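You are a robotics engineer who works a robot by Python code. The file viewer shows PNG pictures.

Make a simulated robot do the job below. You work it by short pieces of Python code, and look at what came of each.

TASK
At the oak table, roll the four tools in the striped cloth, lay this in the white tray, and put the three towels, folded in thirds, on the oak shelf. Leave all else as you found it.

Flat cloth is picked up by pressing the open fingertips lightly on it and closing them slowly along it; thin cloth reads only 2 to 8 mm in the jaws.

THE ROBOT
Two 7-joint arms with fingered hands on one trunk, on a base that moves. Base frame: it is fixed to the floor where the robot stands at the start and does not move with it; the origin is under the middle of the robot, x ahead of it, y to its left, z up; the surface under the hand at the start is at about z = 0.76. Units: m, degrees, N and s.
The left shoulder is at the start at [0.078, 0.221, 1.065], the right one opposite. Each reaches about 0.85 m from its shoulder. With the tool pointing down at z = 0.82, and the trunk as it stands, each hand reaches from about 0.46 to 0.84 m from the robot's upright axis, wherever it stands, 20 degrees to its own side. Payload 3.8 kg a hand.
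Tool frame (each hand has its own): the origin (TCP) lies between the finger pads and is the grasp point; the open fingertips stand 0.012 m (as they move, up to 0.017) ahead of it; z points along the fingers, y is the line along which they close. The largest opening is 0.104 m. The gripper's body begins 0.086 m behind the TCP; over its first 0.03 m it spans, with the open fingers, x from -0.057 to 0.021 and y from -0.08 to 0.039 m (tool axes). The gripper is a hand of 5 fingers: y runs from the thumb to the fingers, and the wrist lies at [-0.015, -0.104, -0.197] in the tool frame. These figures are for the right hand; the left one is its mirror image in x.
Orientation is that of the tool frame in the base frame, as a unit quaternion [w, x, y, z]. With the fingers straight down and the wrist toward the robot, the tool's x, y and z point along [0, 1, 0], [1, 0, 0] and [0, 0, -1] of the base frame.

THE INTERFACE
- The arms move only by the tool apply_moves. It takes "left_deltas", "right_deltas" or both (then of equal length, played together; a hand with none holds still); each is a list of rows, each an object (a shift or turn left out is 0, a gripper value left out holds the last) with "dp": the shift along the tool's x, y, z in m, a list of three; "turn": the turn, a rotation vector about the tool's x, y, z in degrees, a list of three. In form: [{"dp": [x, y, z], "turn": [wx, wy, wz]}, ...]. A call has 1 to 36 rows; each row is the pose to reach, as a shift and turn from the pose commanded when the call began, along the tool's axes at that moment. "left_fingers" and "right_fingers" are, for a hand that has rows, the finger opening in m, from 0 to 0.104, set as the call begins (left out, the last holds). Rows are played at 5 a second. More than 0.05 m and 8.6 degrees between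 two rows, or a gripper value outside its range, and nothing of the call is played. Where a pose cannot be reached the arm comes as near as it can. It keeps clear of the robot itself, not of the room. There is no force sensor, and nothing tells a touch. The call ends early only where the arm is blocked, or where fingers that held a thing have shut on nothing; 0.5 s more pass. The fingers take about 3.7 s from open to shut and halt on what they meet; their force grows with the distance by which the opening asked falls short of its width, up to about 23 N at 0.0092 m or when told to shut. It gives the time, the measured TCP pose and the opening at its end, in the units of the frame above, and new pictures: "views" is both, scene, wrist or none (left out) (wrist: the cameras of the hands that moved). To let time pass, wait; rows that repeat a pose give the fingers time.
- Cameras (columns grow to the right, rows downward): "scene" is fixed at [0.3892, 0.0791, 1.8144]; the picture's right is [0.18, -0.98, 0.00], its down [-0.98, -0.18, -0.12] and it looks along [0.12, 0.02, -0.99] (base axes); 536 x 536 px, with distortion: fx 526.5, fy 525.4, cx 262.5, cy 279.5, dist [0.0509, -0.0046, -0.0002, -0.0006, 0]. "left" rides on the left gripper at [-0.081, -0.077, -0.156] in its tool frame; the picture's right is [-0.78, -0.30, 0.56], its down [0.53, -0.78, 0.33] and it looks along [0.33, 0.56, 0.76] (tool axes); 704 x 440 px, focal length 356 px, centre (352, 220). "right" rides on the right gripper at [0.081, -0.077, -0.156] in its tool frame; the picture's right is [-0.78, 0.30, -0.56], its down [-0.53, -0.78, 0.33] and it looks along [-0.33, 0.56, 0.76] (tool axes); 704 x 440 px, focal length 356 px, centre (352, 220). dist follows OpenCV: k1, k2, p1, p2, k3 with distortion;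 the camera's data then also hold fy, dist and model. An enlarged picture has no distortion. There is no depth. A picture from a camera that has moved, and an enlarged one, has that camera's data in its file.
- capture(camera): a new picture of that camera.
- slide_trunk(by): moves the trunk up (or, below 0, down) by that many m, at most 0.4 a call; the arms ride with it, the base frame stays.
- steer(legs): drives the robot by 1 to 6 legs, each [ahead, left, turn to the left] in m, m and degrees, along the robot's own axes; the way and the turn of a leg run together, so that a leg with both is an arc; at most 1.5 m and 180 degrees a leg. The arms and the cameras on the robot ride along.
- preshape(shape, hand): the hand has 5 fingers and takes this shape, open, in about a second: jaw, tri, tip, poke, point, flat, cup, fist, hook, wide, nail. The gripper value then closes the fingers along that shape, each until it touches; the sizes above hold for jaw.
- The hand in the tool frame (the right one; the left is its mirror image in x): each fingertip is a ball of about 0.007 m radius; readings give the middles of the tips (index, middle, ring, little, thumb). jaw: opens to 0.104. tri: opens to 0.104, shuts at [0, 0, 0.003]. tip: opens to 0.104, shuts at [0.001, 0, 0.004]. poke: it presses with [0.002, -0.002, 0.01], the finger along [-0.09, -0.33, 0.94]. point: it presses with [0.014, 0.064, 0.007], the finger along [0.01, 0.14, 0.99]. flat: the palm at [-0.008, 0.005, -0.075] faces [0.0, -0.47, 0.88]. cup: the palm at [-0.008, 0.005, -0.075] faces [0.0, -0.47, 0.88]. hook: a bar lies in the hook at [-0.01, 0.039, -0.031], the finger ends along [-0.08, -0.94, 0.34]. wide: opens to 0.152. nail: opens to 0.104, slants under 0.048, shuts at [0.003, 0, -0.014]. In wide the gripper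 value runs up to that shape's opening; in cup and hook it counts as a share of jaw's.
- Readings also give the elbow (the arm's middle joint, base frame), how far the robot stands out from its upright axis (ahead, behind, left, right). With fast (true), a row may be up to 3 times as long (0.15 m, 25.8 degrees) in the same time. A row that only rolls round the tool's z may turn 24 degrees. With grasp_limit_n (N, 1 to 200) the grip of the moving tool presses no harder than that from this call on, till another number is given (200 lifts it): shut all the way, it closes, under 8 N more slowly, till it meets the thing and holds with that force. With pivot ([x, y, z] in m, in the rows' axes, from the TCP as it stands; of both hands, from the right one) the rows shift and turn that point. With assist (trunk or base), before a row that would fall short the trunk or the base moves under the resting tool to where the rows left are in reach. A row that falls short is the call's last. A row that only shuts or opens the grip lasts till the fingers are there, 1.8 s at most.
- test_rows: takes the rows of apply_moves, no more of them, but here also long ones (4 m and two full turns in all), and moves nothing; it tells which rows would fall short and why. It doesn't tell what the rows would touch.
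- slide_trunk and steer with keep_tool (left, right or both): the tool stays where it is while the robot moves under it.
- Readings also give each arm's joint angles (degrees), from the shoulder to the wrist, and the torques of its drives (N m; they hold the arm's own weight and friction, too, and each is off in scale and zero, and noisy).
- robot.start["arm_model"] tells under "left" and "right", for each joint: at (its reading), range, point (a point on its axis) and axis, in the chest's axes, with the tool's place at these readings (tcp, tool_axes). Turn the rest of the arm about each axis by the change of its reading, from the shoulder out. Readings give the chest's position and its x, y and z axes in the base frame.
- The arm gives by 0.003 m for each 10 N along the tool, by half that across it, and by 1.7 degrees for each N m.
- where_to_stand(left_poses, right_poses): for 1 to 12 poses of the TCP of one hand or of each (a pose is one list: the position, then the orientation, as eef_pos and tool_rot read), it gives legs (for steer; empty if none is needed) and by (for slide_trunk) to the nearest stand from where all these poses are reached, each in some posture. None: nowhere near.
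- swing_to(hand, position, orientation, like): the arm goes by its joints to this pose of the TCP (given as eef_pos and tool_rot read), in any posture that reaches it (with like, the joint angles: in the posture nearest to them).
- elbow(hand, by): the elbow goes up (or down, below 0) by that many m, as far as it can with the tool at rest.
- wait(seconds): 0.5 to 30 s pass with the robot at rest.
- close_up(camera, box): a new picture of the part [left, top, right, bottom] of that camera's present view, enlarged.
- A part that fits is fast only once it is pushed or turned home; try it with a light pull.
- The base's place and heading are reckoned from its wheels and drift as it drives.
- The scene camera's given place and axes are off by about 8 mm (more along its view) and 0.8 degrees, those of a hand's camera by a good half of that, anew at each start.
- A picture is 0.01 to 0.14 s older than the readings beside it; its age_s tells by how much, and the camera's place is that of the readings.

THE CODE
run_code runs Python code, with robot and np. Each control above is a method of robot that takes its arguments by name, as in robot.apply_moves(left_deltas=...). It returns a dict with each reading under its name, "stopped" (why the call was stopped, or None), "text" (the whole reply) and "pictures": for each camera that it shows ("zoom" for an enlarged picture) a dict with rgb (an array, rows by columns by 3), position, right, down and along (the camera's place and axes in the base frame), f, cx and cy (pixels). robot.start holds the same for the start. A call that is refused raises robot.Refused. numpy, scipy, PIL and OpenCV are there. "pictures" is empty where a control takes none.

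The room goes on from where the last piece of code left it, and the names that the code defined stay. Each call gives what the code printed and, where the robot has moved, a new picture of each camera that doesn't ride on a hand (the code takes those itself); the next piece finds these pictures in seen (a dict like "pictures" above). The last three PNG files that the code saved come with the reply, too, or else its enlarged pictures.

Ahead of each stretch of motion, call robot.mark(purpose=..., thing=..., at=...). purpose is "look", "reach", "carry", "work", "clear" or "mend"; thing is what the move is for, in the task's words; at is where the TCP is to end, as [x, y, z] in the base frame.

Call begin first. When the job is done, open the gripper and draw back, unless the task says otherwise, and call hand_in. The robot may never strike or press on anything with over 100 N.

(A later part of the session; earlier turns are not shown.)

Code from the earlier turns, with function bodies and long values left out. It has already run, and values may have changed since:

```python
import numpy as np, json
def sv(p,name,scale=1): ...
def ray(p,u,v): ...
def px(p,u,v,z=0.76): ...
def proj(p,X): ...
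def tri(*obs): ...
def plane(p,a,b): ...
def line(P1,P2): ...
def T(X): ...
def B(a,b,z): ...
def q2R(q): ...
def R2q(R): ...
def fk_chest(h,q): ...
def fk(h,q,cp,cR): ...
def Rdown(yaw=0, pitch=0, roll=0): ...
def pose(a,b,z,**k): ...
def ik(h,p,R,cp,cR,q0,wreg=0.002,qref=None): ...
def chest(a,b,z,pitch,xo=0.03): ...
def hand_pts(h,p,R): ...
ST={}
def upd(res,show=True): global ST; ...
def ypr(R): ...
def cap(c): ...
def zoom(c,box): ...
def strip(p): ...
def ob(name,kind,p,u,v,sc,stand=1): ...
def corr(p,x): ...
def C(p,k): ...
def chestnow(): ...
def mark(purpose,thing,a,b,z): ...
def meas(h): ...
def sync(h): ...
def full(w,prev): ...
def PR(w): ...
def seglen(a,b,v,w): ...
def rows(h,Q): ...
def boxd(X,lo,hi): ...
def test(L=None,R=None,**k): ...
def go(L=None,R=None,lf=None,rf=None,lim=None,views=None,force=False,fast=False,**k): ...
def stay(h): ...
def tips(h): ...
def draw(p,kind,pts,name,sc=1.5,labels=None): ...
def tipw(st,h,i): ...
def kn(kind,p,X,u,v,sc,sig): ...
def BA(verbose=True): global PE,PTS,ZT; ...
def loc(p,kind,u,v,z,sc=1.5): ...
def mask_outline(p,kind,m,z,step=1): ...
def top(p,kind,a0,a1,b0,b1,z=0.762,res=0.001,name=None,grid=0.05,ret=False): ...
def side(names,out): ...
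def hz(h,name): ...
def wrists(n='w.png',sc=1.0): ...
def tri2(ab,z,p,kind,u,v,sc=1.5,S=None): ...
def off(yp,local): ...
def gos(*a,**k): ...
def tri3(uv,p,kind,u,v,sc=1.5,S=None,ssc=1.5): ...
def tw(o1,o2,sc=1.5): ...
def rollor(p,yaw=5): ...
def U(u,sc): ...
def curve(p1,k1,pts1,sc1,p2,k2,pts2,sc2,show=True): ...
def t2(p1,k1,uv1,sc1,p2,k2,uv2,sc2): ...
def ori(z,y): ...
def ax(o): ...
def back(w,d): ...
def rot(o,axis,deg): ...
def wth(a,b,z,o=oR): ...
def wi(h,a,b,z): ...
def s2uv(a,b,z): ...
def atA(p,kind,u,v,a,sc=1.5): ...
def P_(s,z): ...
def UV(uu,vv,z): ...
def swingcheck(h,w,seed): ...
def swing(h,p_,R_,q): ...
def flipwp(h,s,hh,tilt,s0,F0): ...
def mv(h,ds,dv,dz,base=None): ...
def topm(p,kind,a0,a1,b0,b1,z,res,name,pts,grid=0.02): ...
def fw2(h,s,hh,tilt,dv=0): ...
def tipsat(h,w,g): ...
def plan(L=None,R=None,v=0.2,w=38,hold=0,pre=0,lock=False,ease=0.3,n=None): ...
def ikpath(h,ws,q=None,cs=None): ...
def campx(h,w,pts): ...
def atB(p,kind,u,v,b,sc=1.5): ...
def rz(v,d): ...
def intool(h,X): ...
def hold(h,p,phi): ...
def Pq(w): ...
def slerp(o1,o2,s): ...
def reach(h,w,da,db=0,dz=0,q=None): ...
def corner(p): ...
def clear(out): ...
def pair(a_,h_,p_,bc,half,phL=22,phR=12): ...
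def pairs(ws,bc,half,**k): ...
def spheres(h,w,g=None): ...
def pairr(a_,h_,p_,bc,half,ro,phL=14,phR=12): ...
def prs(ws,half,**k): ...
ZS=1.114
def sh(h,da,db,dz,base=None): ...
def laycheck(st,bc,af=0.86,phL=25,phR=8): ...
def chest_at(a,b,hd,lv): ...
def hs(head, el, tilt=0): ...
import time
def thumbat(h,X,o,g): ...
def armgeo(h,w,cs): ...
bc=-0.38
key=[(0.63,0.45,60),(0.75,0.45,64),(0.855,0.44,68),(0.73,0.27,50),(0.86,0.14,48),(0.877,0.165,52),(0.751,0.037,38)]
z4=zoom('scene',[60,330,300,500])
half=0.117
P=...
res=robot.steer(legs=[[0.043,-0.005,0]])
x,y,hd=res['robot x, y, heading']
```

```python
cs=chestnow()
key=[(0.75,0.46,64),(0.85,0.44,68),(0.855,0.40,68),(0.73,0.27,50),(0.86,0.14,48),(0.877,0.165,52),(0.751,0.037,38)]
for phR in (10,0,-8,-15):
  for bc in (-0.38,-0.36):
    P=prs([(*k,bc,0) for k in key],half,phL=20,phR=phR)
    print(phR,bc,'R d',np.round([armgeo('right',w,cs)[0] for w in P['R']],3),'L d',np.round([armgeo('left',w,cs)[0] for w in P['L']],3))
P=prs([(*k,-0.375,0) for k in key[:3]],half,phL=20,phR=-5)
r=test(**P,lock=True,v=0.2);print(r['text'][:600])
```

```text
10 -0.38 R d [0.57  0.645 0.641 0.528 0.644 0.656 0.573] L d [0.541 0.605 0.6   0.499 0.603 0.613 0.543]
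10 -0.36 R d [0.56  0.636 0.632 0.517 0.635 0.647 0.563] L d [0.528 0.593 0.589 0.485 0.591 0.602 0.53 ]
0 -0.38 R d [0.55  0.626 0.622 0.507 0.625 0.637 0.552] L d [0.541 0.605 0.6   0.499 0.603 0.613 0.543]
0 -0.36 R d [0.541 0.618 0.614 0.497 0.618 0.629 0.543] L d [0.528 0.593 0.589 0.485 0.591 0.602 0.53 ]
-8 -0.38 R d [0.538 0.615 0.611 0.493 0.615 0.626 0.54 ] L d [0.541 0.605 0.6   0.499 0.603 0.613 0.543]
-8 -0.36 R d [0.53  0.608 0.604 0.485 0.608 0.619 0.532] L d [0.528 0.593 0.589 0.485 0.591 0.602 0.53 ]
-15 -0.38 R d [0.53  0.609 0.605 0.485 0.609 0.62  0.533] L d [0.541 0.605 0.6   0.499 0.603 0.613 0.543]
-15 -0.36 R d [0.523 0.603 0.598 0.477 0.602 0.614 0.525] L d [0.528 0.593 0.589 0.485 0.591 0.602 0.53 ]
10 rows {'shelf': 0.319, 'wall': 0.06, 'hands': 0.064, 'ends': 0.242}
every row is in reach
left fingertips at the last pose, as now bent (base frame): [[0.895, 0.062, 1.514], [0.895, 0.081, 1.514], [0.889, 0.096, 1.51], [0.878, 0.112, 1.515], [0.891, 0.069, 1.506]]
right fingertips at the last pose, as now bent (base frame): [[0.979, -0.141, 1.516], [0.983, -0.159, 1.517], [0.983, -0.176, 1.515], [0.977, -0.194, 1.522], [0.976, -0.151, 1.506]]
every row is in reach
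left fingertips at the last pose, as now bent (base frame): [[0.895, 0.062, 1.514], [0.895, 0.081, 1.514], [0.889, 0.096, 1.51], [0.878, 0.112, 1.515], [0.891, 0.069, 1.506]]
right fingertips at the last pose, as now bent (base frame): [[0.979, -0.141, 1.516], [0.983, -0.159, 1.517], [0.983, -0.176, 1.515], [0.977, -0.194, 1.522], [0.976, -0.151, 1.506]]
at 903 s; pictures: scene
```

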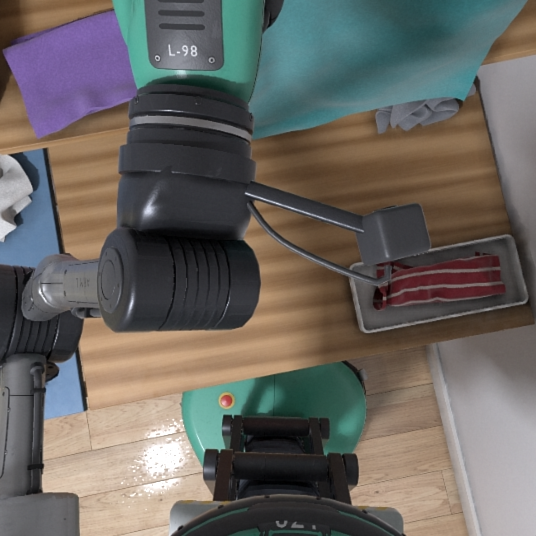

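```python
bc=-0.368;PH=dict(phL=22,phR=-4)
hov=[(0.74,0.46,65),(0.846,0.445,68)]
S1=[(0.85,0.418,68),(0.846,0.402,67),(0.826,0.388,64),(0.725,0.285,50)]
S2=[(0.77,0.262,47),(0.82,0.215,48),(0.858,0.165,52),(0.868,0.175,55)]
S3=[(0.855,0.155,52),(0.82,0.127,47),(0.78,0.085,42),(0.742,0.045,38),(0.736,0.033,38)]
P=prs([(*k,bc,0) for k in hov+S1+S2+S3],half,**PH)
print('R d',np.round([armgeo('right',w,cs) for w in P['R']],3).T,'L d',np.round([armgeo('left',w,cs)[0] for w in P['L']],3))
r=test(**P,lock=True,v=0.24,w=40);print(r['text'][:200])
```

```text
R d [[ 0.529  0.613  0.61   0.604  0.585  0.491  0.532  0.574  0.609  0.617
   0.607  0.58   0.554  0.531  0.529]
 [-0.51  -0.413 -0.42  -0.433 -0.461 -0.529 -0.507 -0.473 -0.423 -0.402
  -0.427 -0.466 -0.492 -0.508 -0.51 ]] L d [0.522 0.594 0.591 0.585 0.568 0.486 0.519 0.556 0.589 0.596 0.588 0.564
 0.542 0.524 0.523]
24 rows {'shelf': 0.016, 'wall': 0.049, 'hands': 0.072, 'ends': -0.004}
every row is in reach
left fingertips at the last pose, as now bent (base frame): [[0.781, 0.025, 1.147], [0.781, 0.044, 1.142], [0.774, 0.059, 1.139], [0.765, 0.075, 1.144], [0.774, 0.031, 1.14]]
right fingertips at the last pose, as now bent (base frame): [[0.866, -0.177, 1.146], [0.871, -0.195, 1.147], [0.87, -0.211, 1.149], [0.87, -0.228, 1.16], [0.859, -0.189, 1.139]]
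every row is in reach
left fingertips at the last pose, as now bent (base frame): [[0.781, 0.025, 1.147], [0.781, 0.044, 1.142], [0.774, 0.059, 1.139], [0.765, 0.075, 1.144], [0.774, 0.031, 1.14]]
rig
at 903 s; pictures: scene
```

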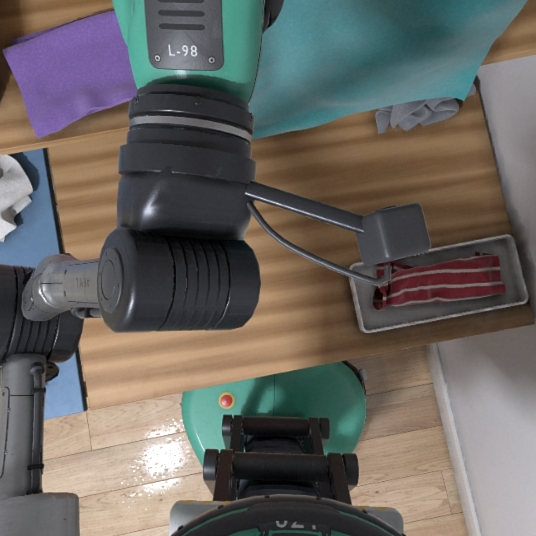

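```python
P=prs([(*hov[1],bc,0)],half,**PH)
mark('carry','teal towel',0.846,bc,ZS+0.445)
go(**P,n=16,ease=1.1,lock=True,force=True);print(ST['stands out'])
robot.wait(seconds=2)
p1=cap('right');l1=cap('left');s1=cap('scene');sv(p1,'r.png',1.5);sv(l1,'l.png',1.5)
```

```text
l t=906.9 rows 16 [ 0.8459 -0.2516  1.5586] [-20.3  69.3  -8.1] err [-0.1 -0.6 -0.4] gap 0.0 elb [0.45 0.07 1.4 ]
  r t=906.9 rows 16 [ 0.8464 -0.4847  1.559 ] [-3.7 68.1 -1.5] err [ 0.4  0.3 -0. ] gap 0.0 elb [ 0.34 -0.39  1.4 ]
[0.83, 0.38, 0.3, 0.38]
at 909 s; pictures: scene, r.png, l.png
```

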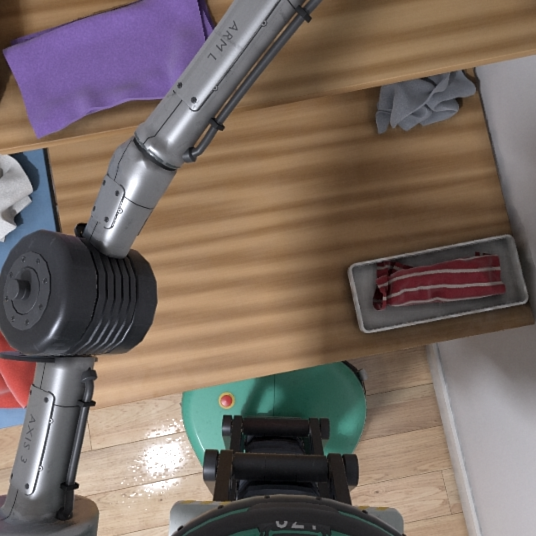

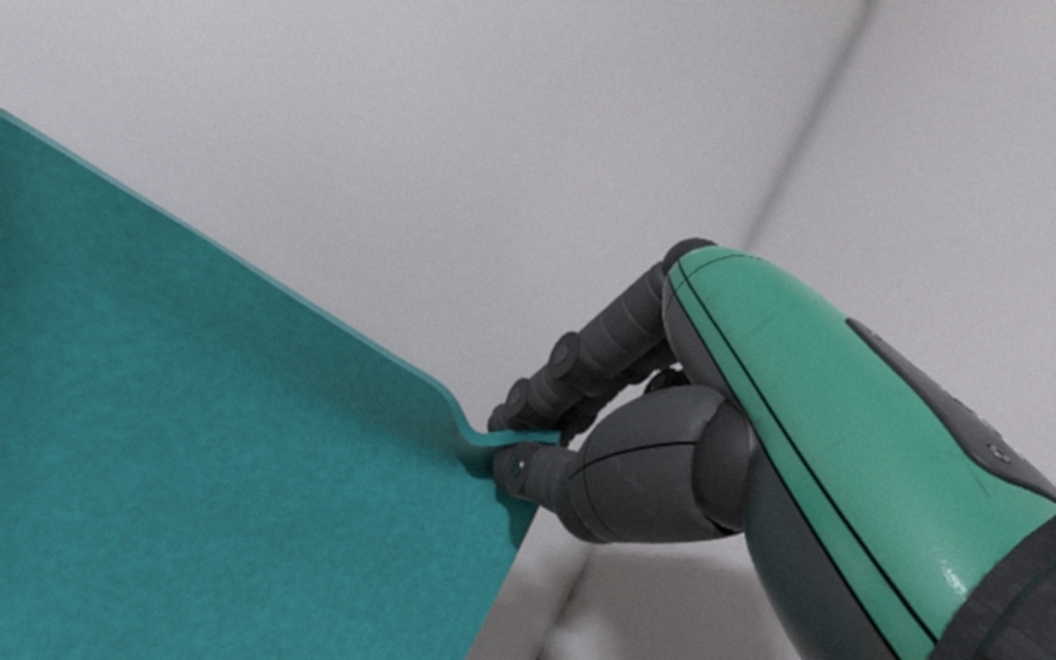

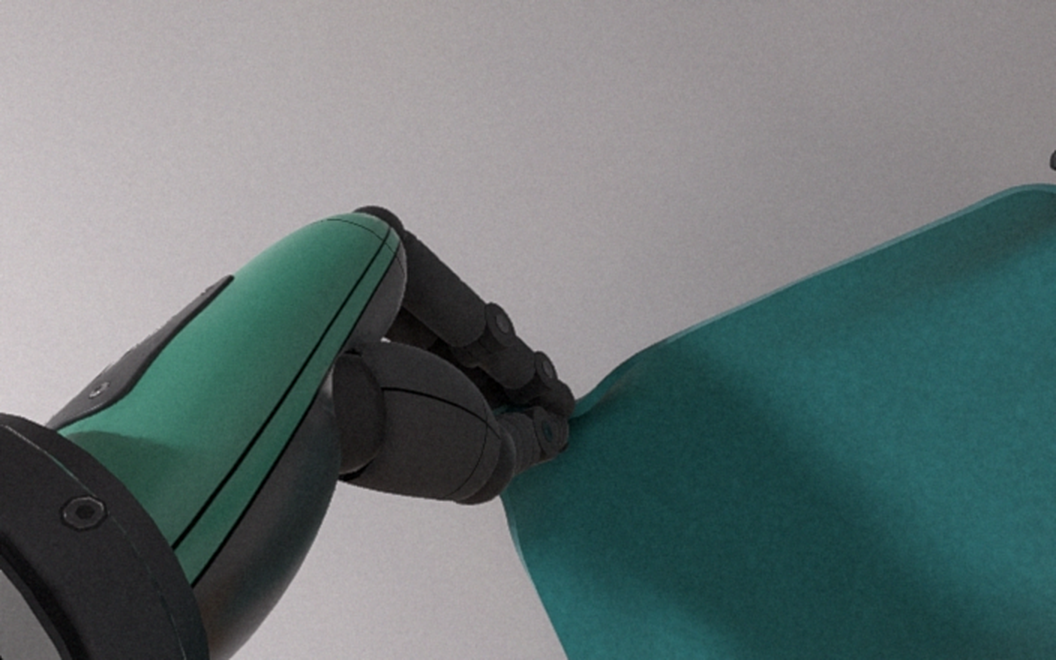

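```python
def edgepx(p,row=435,c0=250,c1=420):
    x=p['rgb'][row-2:row+2,c0:c1].astype(float).mean(0);t_=(x[:,1]+x[:,2])/2-x[:,0]
    i=np.where(t_>20)[0];return c0+i.max() if len(i) else None
o=[]
for i in range(7):
    r=robot.capture(camera='right');o.append((r.get('time_s'),edgepx(r['pictures']['right'])));time.sleep(0.1)
print(o)
print(atB(p1,'right',470,655,-0.50),atB(p1,'right',515,555,-0.50))
```

```text
[(None, np.int64(312)), (None, np.int64(312)), (None, np.int64(312)), (None, np.int64(312)), (None, np.int64(312)), (None, np.int64(312)), (None, np.int64(312))]
[ 0.8364 -0.5     1.4928] [ 0.8408 -0.5     1.5253]
at 909 s; pictures: none, as the robot has not moved
```

```python
S1=[(0.853,0.412,68),(0.85,0.394,67),(0.831,0.379,64),(0.728,0.275,50)]
P=prs([(*k,bc,0) for k in S1],half,**PH)
print(test(**P,lock=True)['text'][:22])
mark('work','teal towel: fold in thirds on the oak shelf',0.728,bc,ZS+0.275)
go(**P,v=0.065,lock=True,force=True);print(ST['stands out'])
p1=cap('right');l1=cap('left');s1=cap('scene');sv(p1,'r.png',1.5);sv(l1,'l.png',1.5)
z4=zoom('scene',[280,0,536,140]);sv(z4,'z3.png',2)
```

```text
8 rows {'shelf': 0.256, 'wall': 0.063, 'hands': 0.072, 'ends': 0.153}
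every row is in reach
left fingertips at the last pose, as now bent (base frame): [[0.774, 0.022, 1.389], [0.774, 0.041, 1.385], [0.767, 0.056, 1.382], [0.758, 0.072, 1.387], [0.768, 0.028, 1.382]]
right fingertips at the last pose, as now bent (base frame): [[0.858, -0.18, 1.389], [0.863, -0.198, 1.39], [0.863, -0.215, 1.391], [0.86, -0.232, 1.401], [0.853, -0.191, 1.381]]
every row is in reach

  l t=913.2 rows 19 [ 0.7283 -0.2516  1.3884] [-17.2  51.9 -13.9] err [ 0.3 -0.6 -0.6] gap 0.0 elb [0.46 0.14 1.3 ]
  r t=913.2 rows 19 [ 0.7284 -0.485   1.3893] [-3.4 50.3 -2.6] err [ 0.4 -0.   0.3] gap 0.0 elb [ 0.25 -0.45  1.24]
[0.72, 0.38, 0.32, 0.44]
at 914 s; pictures: scene, r.png, l.png, z3.png
```

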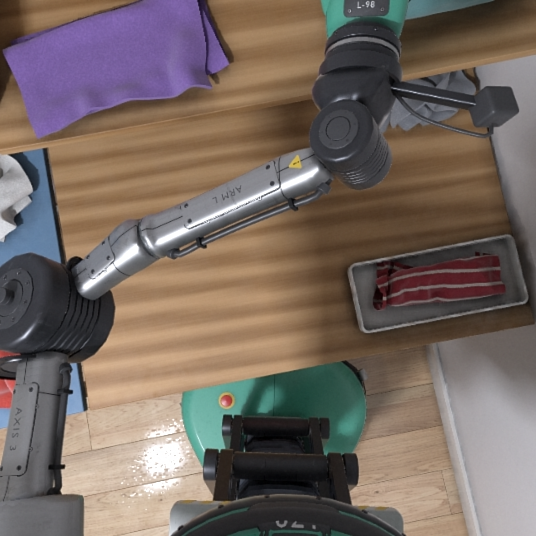

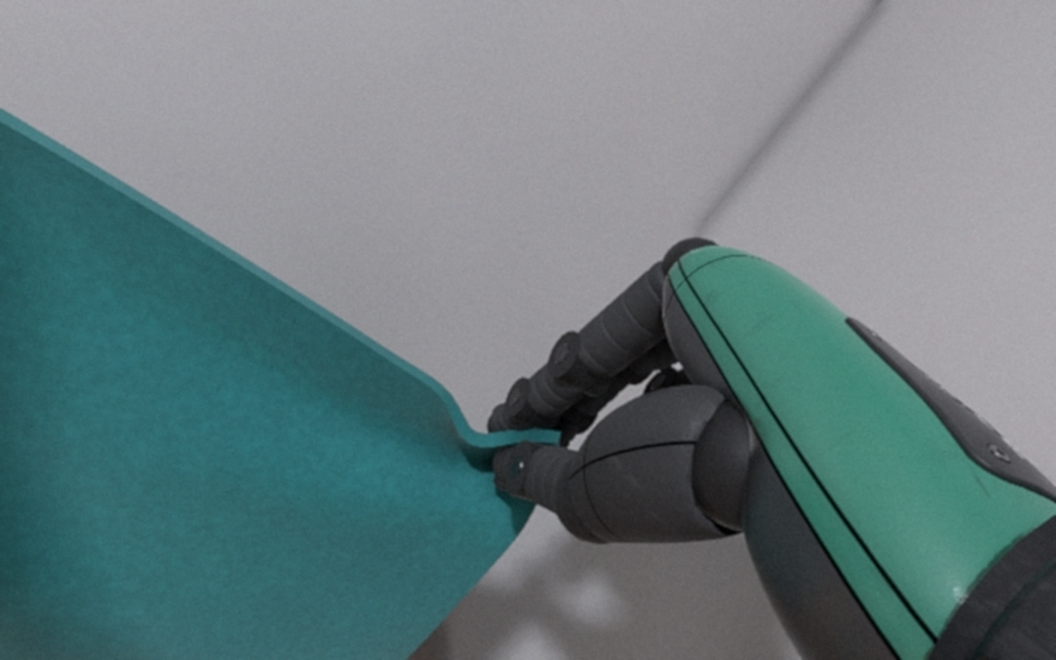

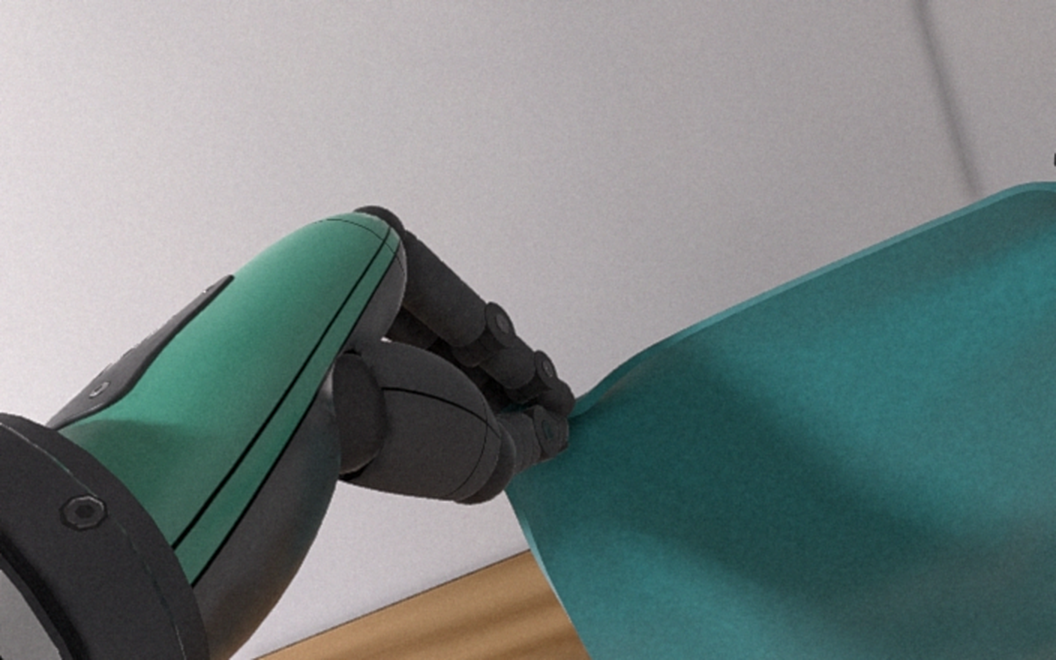

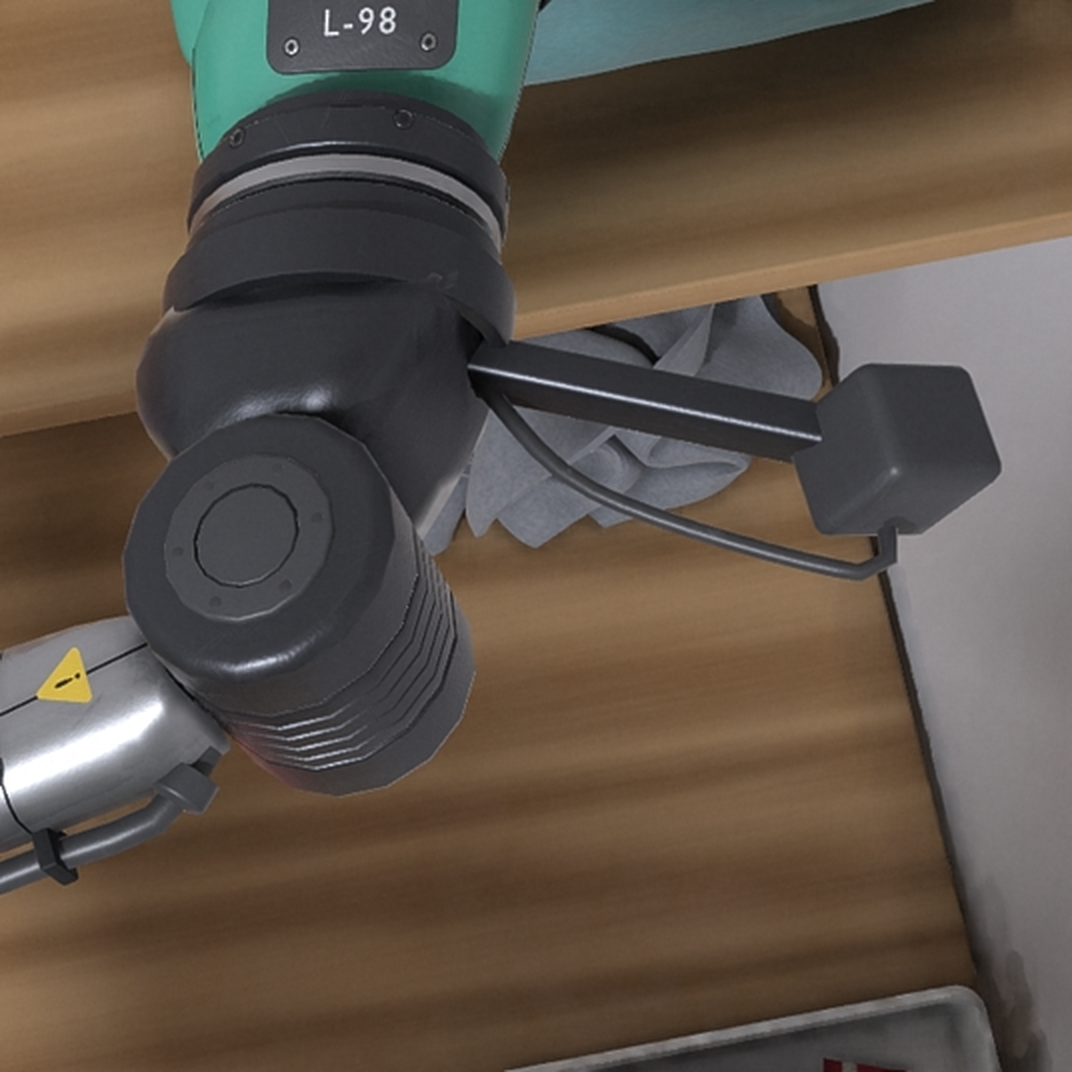

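```python
for uv in [(535,84),(700,55),(930,2)]:
    print([loc(z4,'scene',*uv,ZS+dz,2).round(3) for dz in (0.015,0.035)])
print('edge',loc(z4,'scene',700,283,ZS,2).round(3))
```

```text
[array([ 0.771, -0.348,  1.129]), array([ 0.76 , -0.34 ,  1.149])]
[array([ 0.77 , -0.403,  1.129]), array([ 0.759, -0.394,  1.149])]
[array([ 0.772, -0.482,  1.129]), array([ 0.761, -0.47 ,  1.149])]
edge [ 0.7   -0.391  1.114]
at 914 s; pictures: none, as the robot has not moved
```

```python
S2=[(0.772,0.25,47),(0.822,0.203,48),(0.862,0.158,53)]
P=prs([(*k,bc,0) for k in S2],half,**PH)
print(test(**P,lock=True)['text'][:22])
mark('work','teal towel: fold in thirds on the oak shelf',0.862,bc,ZS+0.158)
go(**P,v=0.065,lock=True,force=True);print(ST['stands out'])
p1=cap('right');l1=cap('left');s1=cap('scene');sv(p1,'r.png',1.5);sv(l1,'l.png',1.5)
z4=zoom('scene',[280,0,536,140]);sv(z4,'z3.png',2)
```

```text
6 rows {'shelf': 0.131, 'wall': 0.05, 'hands': 0.072, 'ends': 0.047}
every row is in reach
left fingertips at the last pose, as now bent (base frame): [[0.899, 0.071, 1.273], [0.899, 0.09, 1.269], [0.893, 0.105, 1.266], [0.883, 0.121, 1.271], [0.893, 0.077, 1.265]]
right fingertips at the last pose, as now bent (base frame): [[0.983, -0.132, 1.272], [0.988, -0.149, 1.274], [0.988, -0.166, 1.274], [0.984, -0.184, 1.283], [0.978, -0.142, 1.264]]
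every row is in reach

  l t=917.8 rows 16 [ 0.8622 -0.2506  1.2713] [-18.   55.  -12.9] err [ 0.2  0.4 -0.7] gap 0.0 elb [0.44 0.09 1.29]
  r t=917.8 rows 16 [ 0.8619 -0.485   1.2726] [-3.3 53.2 -2.3] err [-0.1 -0.   0.6] gap 0.0 elb [ 0.33 -0.38  1.29]
[0.85, 0.38, 0.3, 0.37]
at 918 s; pictures: scene, r.png, l.png, z3.png
```

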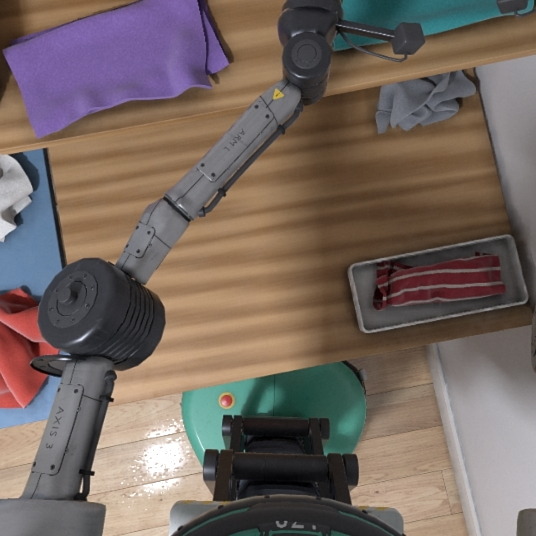

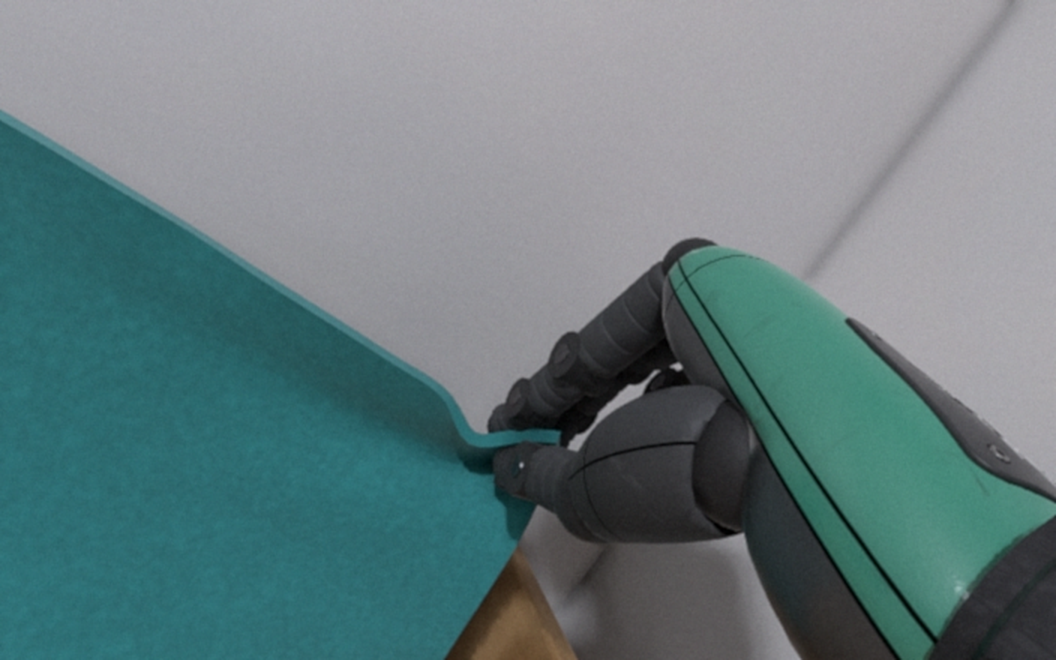

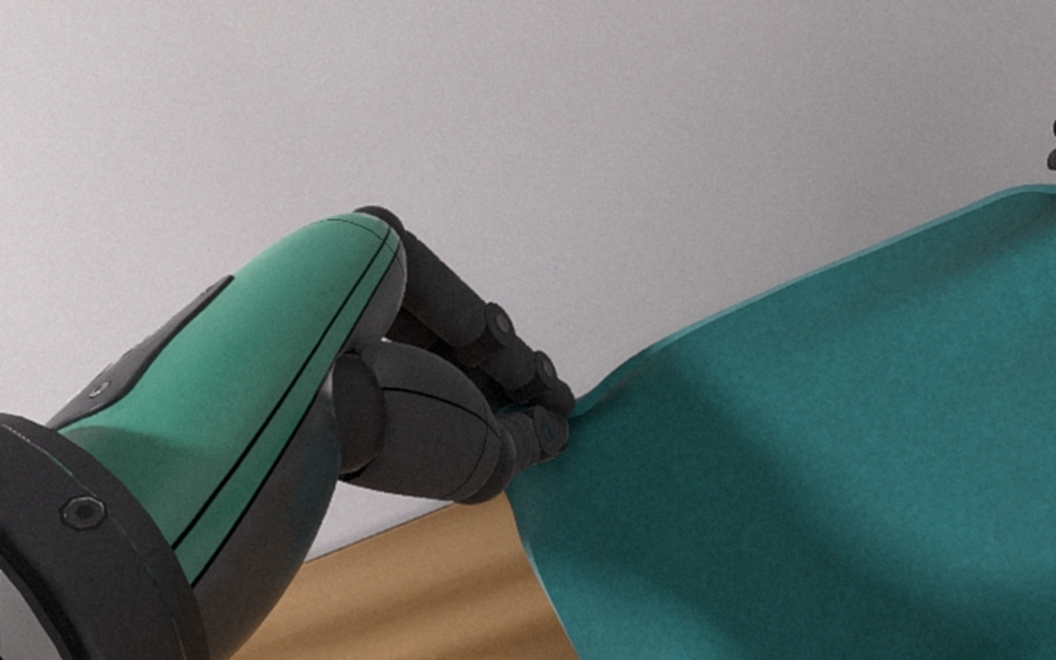

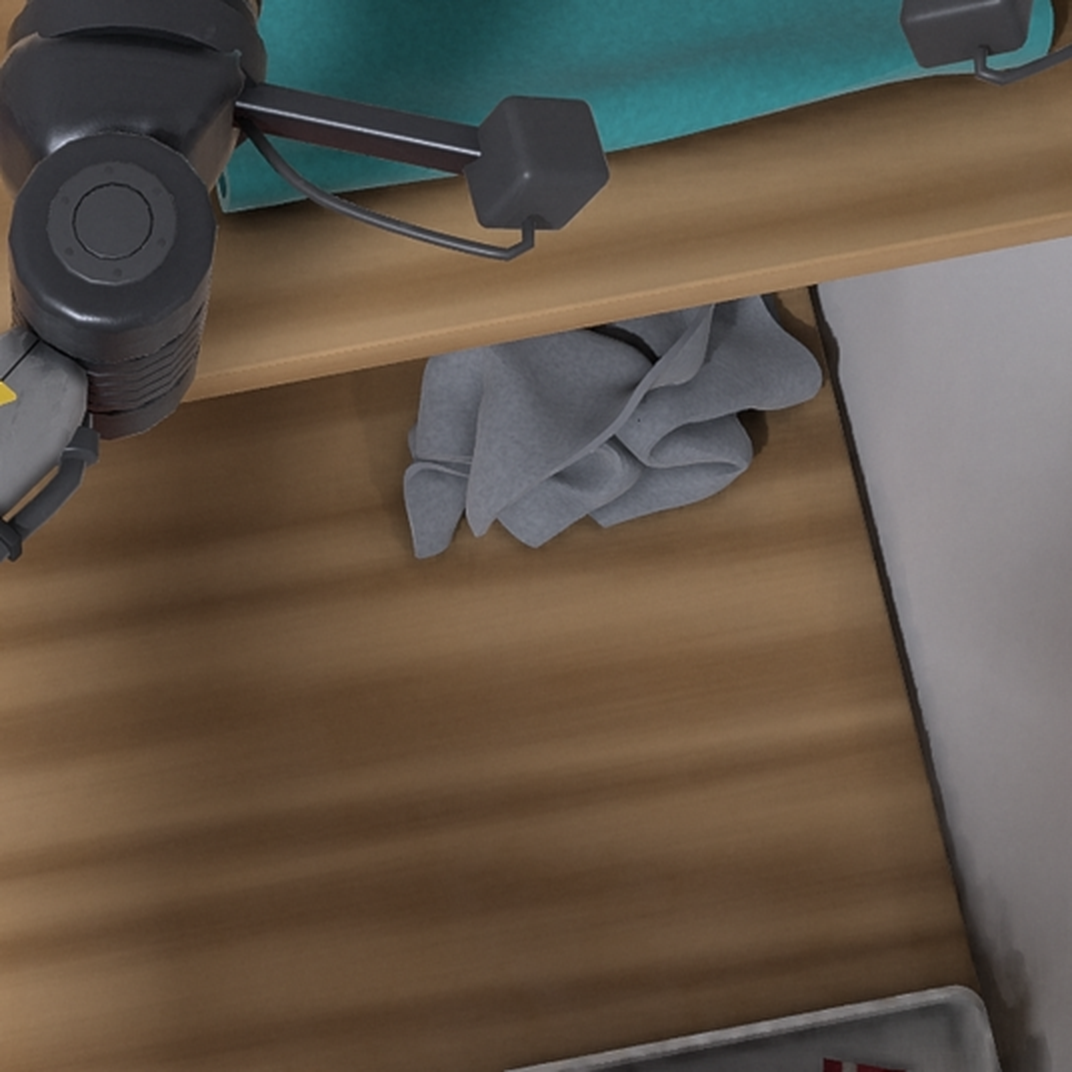

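```python
for uv in [(226,212),(440,180),(620,150),(860,88),(1045,55)]:
    print(loc(z4,'scene',*uv,ZS+0.008,2).round(3))
for k in [(0.868,0.15,55),(0.872,0.15,55)]:
    P=prs([(*k,bc,0)],half,**PH);print(k,test(**P,lock=True)['text'][:22])
```

```text
[ 0.753 -0.241  1.122]
[ 0.749 -0.312  1.122]
[ 0.747 -0.373  1.122]
[ 0.751 -0.456  1.122]
[ 0.75  -0.518  1.122]
2 rows {'shelf': 0.115, 'wall': 0.044, 'hands': 0.072, 'ends': 0.04}
every row is in reach
left fingertips at the last pose, as now bent (base frame): [[0.905, 0.073, 1.265], [0.905, 0.092, 1.261], [0.898, 0.107, 1.258], [0.889, 0.123, 1.263], [0.899, 0.079, 1.257]]
right fingertips at the last pose, as now bent (base frame): [[0.989, -0.13, 1.265], [0.994, -0.147, 1.266], [0.993, -0.164, 1.266], [0.99, -0.182, 1.275], [0.984, -0.14, 1.256]]
(0.868, 0.15, 55) every row is in reach

2 rows {'shelf': 0.115, 'wall': 0.04, 'hands': 0.072, 'ends': 0.04}
every row is in reach
left fingertips at the last pose, as now bent (base frame): [[0.908, 0.075, 1.265], [0.909, 0.093, 1.261], [0.902, 0.109, 1.258], [0.892, 0.125, 1.263], [0.902, 0.081, 1.257]]
right fingertips at the last pose, as now bent (base frame): [[0.993, -0.128, 1.265], [0.997, -0.146, 1.266], [0.997, -0.163, 1.266], [0.993, -0.18, 1.275], [0.988, -0.139, 1.256]]
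(0.872, 0.15, 55) every row is in reach
at 918 s; pictures: scene
```

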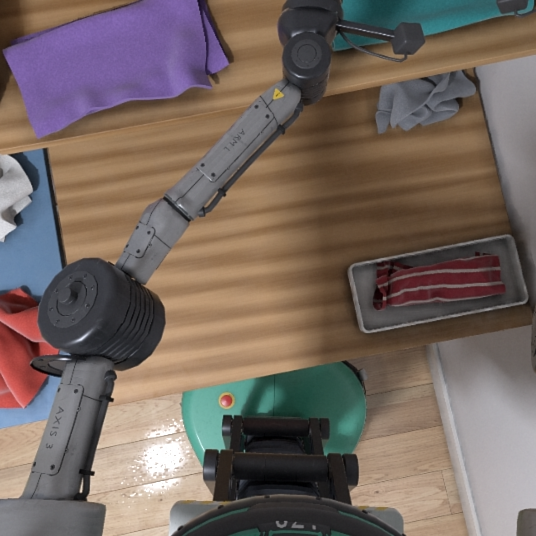

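```python
S3=[(0.872,0.147,54,bc),(0.85,0.124,49,-0.365),(0.812,0.088,43,-0.362),(0.776,0.05,38,-0.362)]
P=prs([(*k,0) for k in S3],half,**PH)
print(test(**P,lock=True,v=0.06)['text'][:22])
mark('work','teal towel: fold in thirds on the oak shelf',0.776,bc,ZS+0.05)
go(**P,v=0.06,lock=True,force=True);print(ST['stands out'])
p1=cap('right');l1=cap('left');s1=cap('scene');sv(p1,'r.png',1.5);sv(l1,'l.png',1.5)
z4=zoom('scene',[280,0,536,140]);sv(z4,'z3.png',2)
```

```text
15 rows {'shelf': 0.033, 'wall': 0.04, 'hands': 0.072, 'ends': 0.0}
every row is in reach
left fingertips at the last pose, as now bent (base frame): [[0.817, 0.046, 1.164], [0.816, 0.064, 1.159], [0.809, 0.079, 1.156], [0.8, 0.095, 1.161], [0.809, 0.051, 1.157]]
right fingertips at the last pose, as now bent (base frame): [[0.901, -0.157, 1.163], [0.906, -0.175, 1.164], [0.906, -0.191, 1.166], [0.905, -0.208, 1.177], [0.894, -0.169, 1.156]]
every row is in reach

  l t=921.8 rows 15 [ 0.7758 -0.2447  1.164 ] [-14.2  40.4 -17.2] err [-0.2  0.3 -0. ] gap 0.0 elb [0.43 0.14 1.24]
  r t=921.8 rows 15 [ 0.7759 -0.4792  1.1652] [-2.8 38.1 -3.3] err [-0.1 -0.2  1.2] gap 0.0 elb [ 0.25 -0.43  1.21]
[0.77, 0.38, 0.32, 0.42]
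at 922 s; pictures: scene, r.png, l.png, z3.png
```

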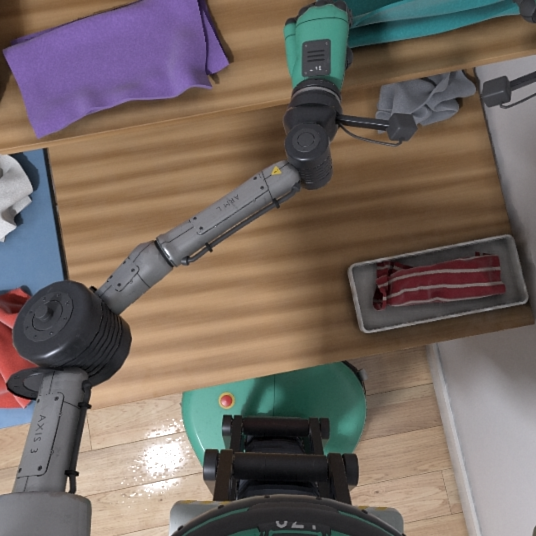

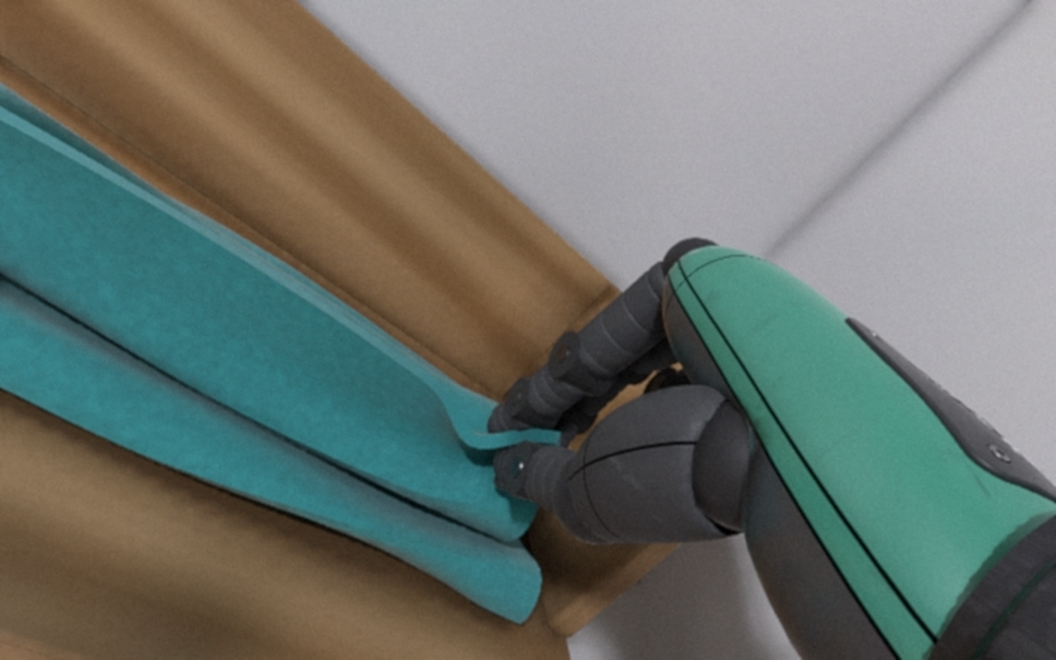

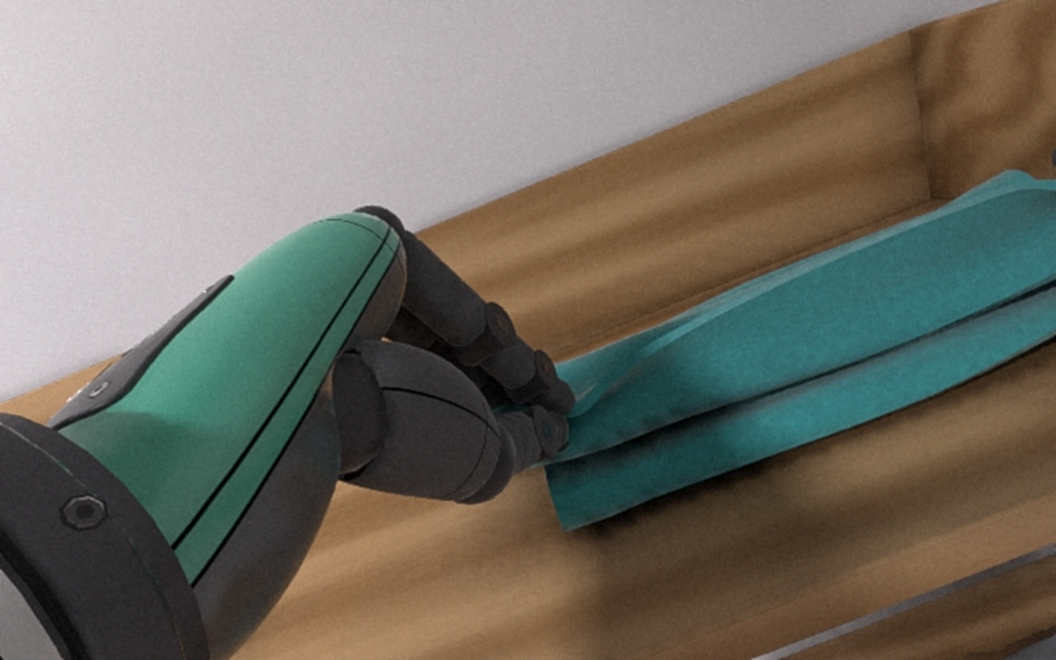

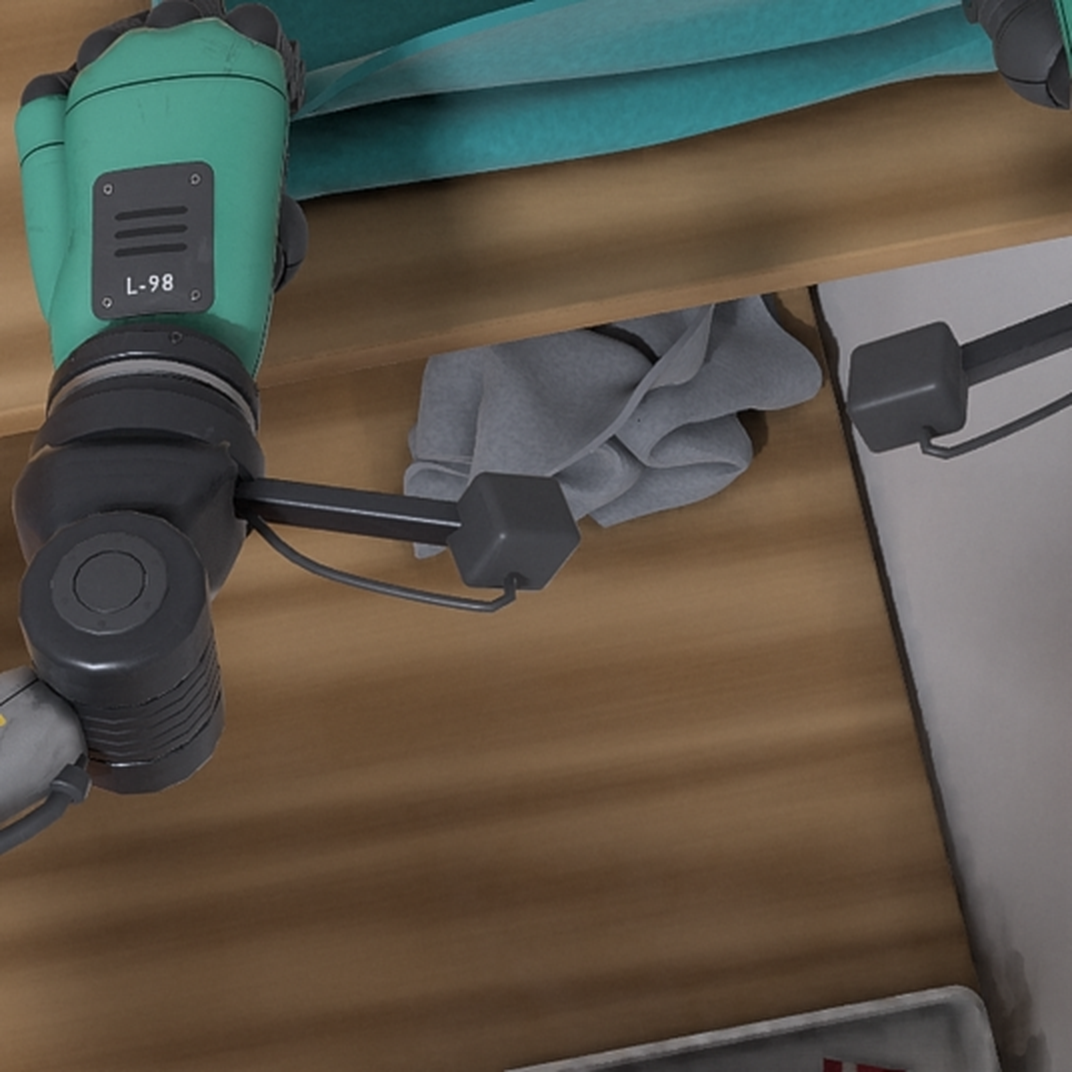

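```python
for uv in [(560,365),(620,340),(690,310)]:
    print('L far',[loc(l1,'left',*uv,ZS+dz).round(3) for dz in (0.012,0.022)])
for uv in [(5,85),(100,150),(150,185),(445,378),(490,400)]:
    print('R far',[loc(p1,'right',*uv,ZS+dz).round(3) for dz in (0.012,0.022)])
print('bend',[loc(p1,'right',*uv,ZS+0.018).round(3) for uv in [(5,278),(250,425),(510,540)]])
print('crease1',[loc(p1,'right',*uv,ZS+0.004).round(3) for uv in [(5,392),(250,500),(520,622)]])
print('crease1 L',[loc(l1,'left',*uv,ZS+0.004).round(3) for uv in [(567,531),(800,445),(1050,340)]])
z1=zoom('left',[340,170,520,370]);sv(z1,'z1.png',1.5)
```

```text
L far [array([ 0.897, -0.261,  1.126]), array([ 0.873, -0.261,  1.136])]
L far [array([ 0.896, -0.299,  1.126]), array([ 0.873, -0.296,  1.136])]
L far [array([ 0.897, -0.344,  1.126]), array([ 0.873, -0.337,  1.136])]
R far [array([ 0.876, -0.265,  1.126]), array([ 0.853, -0.276,  1.136])]
R far [array([ 0.874, -0.301,  1.126]), array([ 0.851, -0.308,  1.136])]
R far [array([ 0.872, -0.322,  1.126]), array([ 0.849, -0.327,  1.136])]
R far [array([ 0.871, -0.476,  1.126]), array([ 0.849, -0.468,  1.136])]
R far [array([ 0.88 , -0.508,  1.126]), array([ 0.857, -0.497,  1.136])]
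bend [array([ 0.766, -0.333,  1.132]), array([ 0.759, -0.4  ,  1.132]), array([ 0.768, -0.5  ,  1.132])]
crease1 [array([ 0.748, -0.35 ,  1.118]), array([ 0.749, -0.411,  1.118]), array([ 0.749, -0.514,  1.118])]
crease1 L [array([ 0.769, -0.238,  1.118]), array([ 0.763, -0.327,  1.118]), array([ 0.764, -0.423,  1.118])]
at 922 s; pictures: z1.png
```

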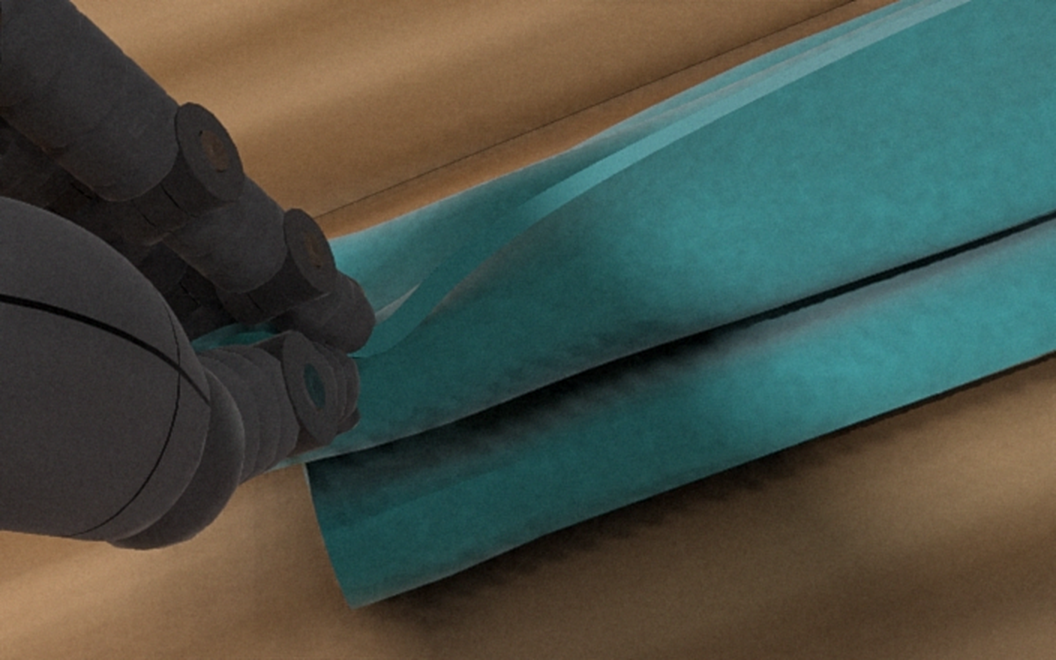

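```python
for phR in (-8,-16):
  for a_ in (0.88,0.886,0.892,0.898):
    P=prs([(0.83,0.11,50,-0.364,0),(a_,0.17,62,-0.366,0),(a_,0.125,60,-0.364,0)],half,phL=28,phR=phR)
    import io,contextlib
    f=io.StringIO()
    with contextlib.redirect_stdout(f): r=test(**P,lock=True,v=0.2)
    print(phR,a_,f.getvalue().split('\n')[0],r['text'][:110].replace('\n',' '))
```

```text
-8 0.88 7 rows {'shelf': 0.041, 'wall': 0.029, 'hands': 0.074, 'ends': 0.001} right hand would fall short: row 6, 7 (row 6: the arm is stretched; short by 0.023 m and 0.0 degrees; the last
-8 0.886 7 rows {'shelf': 0.042, 'wall': 0.023, 'hands': 0.074, 'ends': 0.001} right hand would fall short: row 5, 6, 7 (row 5: the arm is stretched; short by 0.011 m and 2.0 degrees; the l
-8 0.892 8 rows {'shelf': 0.041, 'wall': 0.017, 'hands': 0.074, 'ends': 0.001} right hand would fall short: row 5, 6, 7, 8 (row 5: the arm is stretched; short by 0.004 m and 1.0 degrees; th
-8 0.898 8 rows {'shelf': 0.041, 'wall': 0.011, 'hands': 0.074, 'ends': 0.001} left hand would fall short: row 7, 8 (row 7: the arm is stretched; short by 0.021 m and 1.0 degrees; the last 
-16 0.88 7 rows {'shelf': 0.04, 'wall': 0.029, 'hands': 0.068, 'ends': 0.001} right hand would fall short: row 7 (row 7: the arm is stretched; short by 0.01 m and 1.0 degrees; the last pos
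-16 0.886 7 rows {'shelf': 0.041, 'wall': 0.023, 'hands': 0.068, 'ends': 0.001} right hand would fall short: row 6, 7 (row 6: the arm is stretched; short by 0.026 m and 1.0 degrees; the last
-16 0.892 8 rows {'shelf': 0.04, 'wall': 0.017, 'hands': 0.068, 'ends': 0.001} right hand would fall short: row 6, 7, 8 (row 6: the arm is stretched; short by 0.01 m and 1.0 degrees; the la
-16 0.898 8 rows {'shelf': 0.04, 'wall': 0.011, 'hands': 0.068, 'ends': 0.001} left hand would fall short: row 7, 8 (row 7: the arm is stretched; short by 0.021 m and 1.0 degrees; the last
at 922 s; pictures: scene
```

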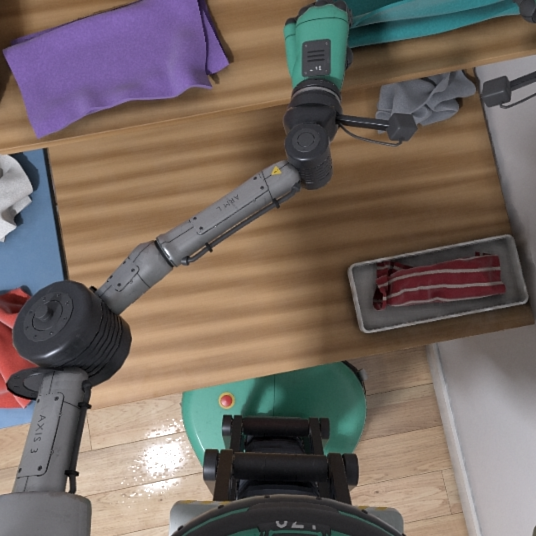

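```python
mark('work','teal towel: fold in thirds on the oak shelf',0.776,bc,ZS+0.05)
res=robot.steer(legs=[[0.0,-0.025,0],[0.04,0,0]],keep_tool='both');upd(res);sync('left');sync('right')
x,y,hd=res['robot x, y, heading'];print(T([x,y,0]),hd-21.2,res['stands out'],res['chest position'])
```

```text
t 925.5 stopped stopped in leg 2: the robot was blocked (the scanner: something stands in the base's way); the commanded pose is now the measured one
  left T [ 0.7759 -0.2452  1.1637] ypr [-14.2  40.4 -17.2] gap 0.0 q [58.5, 14.4, -68.8, 75.0, -14.5, -51.0, 93.7] elb [0.43 0.14 1.24]
  right T [ 0.7755 -0.4794  1.1648] ypr [-2.8 38.  -3.4] gap 0.0 q [43.1, 25.5, -22.2, 68.4, 34.5, -28.5, -3.5] elb [ 0.25 -0.44  1.2 ]
[ 0.1192 -0.062   0.    ] -13.2 [0.76, 0.38, 0.34, 0.4] [0.1031, -0.0231, 1.3797]
at 925 s; pictures: scene
```

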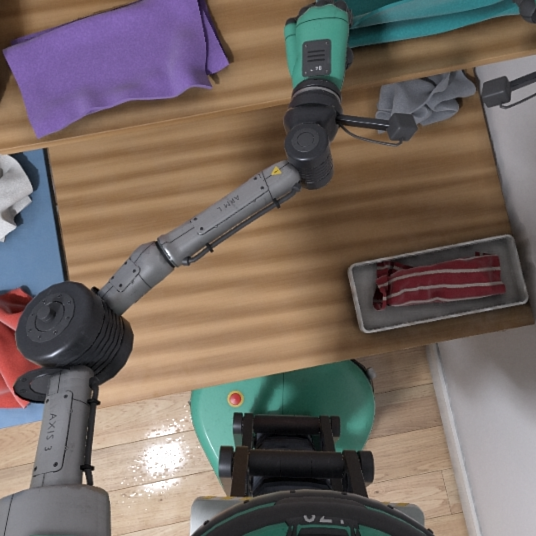

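```python
p1=cap('right');l1=cap('left');z4=zoom('scene',[280,0,536,140])
print('top edge');curve(p1,'right',[(20,118),(100,168),(200,230)],1.5,z4,'scene',[(330,92),(400,52),(470,24),(540,2)],2)
print('bend');curve(p1,'right',[(5,278),(130,355),(250,425),(400,497)],1.5,z4,'scene',[(300,118),(440,95),(600,72),(750,48),(940,8)],2)
print('top edge (left cam)');curve(l1,'left',[(640,360),(700,318),(780,278)],1.5,z4,'scene',[(310,108),(340,86),(400,52),(470,24),(540,2)],2)
```

```text
top edge
(20, 118) [ 0.7748 -0.3175  1.165 ] 0.0 [468.  25.]
(100, 168) [ 0.7772 -0.3344  1.1642] 0.0 [518.   9.]
(200, 230) [ 0.7886 -0.3526  1.1545] 0.0069 [540.   2.]
bend
(5, 278) [ 0.7776 -0.3292  1.1221] 0.0001 [469.  91.]
(130, 355) [ 0.7769 -0.3633  1.1195] 0.0 [568.  77.]
(250, 425) [ 0.776  -0.4019  1.1177] 0.0 [680.  59.]
(400, 497) [ 0.7728 -0.4565  1.1222] 0.0001 [846.  28.]
top edge (left cam)
(640, 360) [ 0.7635 -0.2846  1.1727] 0.0 [378.  64.]
(700, 318) [ 0.7672 -0.3085  1.1765] 0.0 [453.  31.]
(780, 278) [ 0.7698 -0.3374  1.1774] 0.0012 [540.   2.]
at 925 s; pictures: 1500_zoom.png
```

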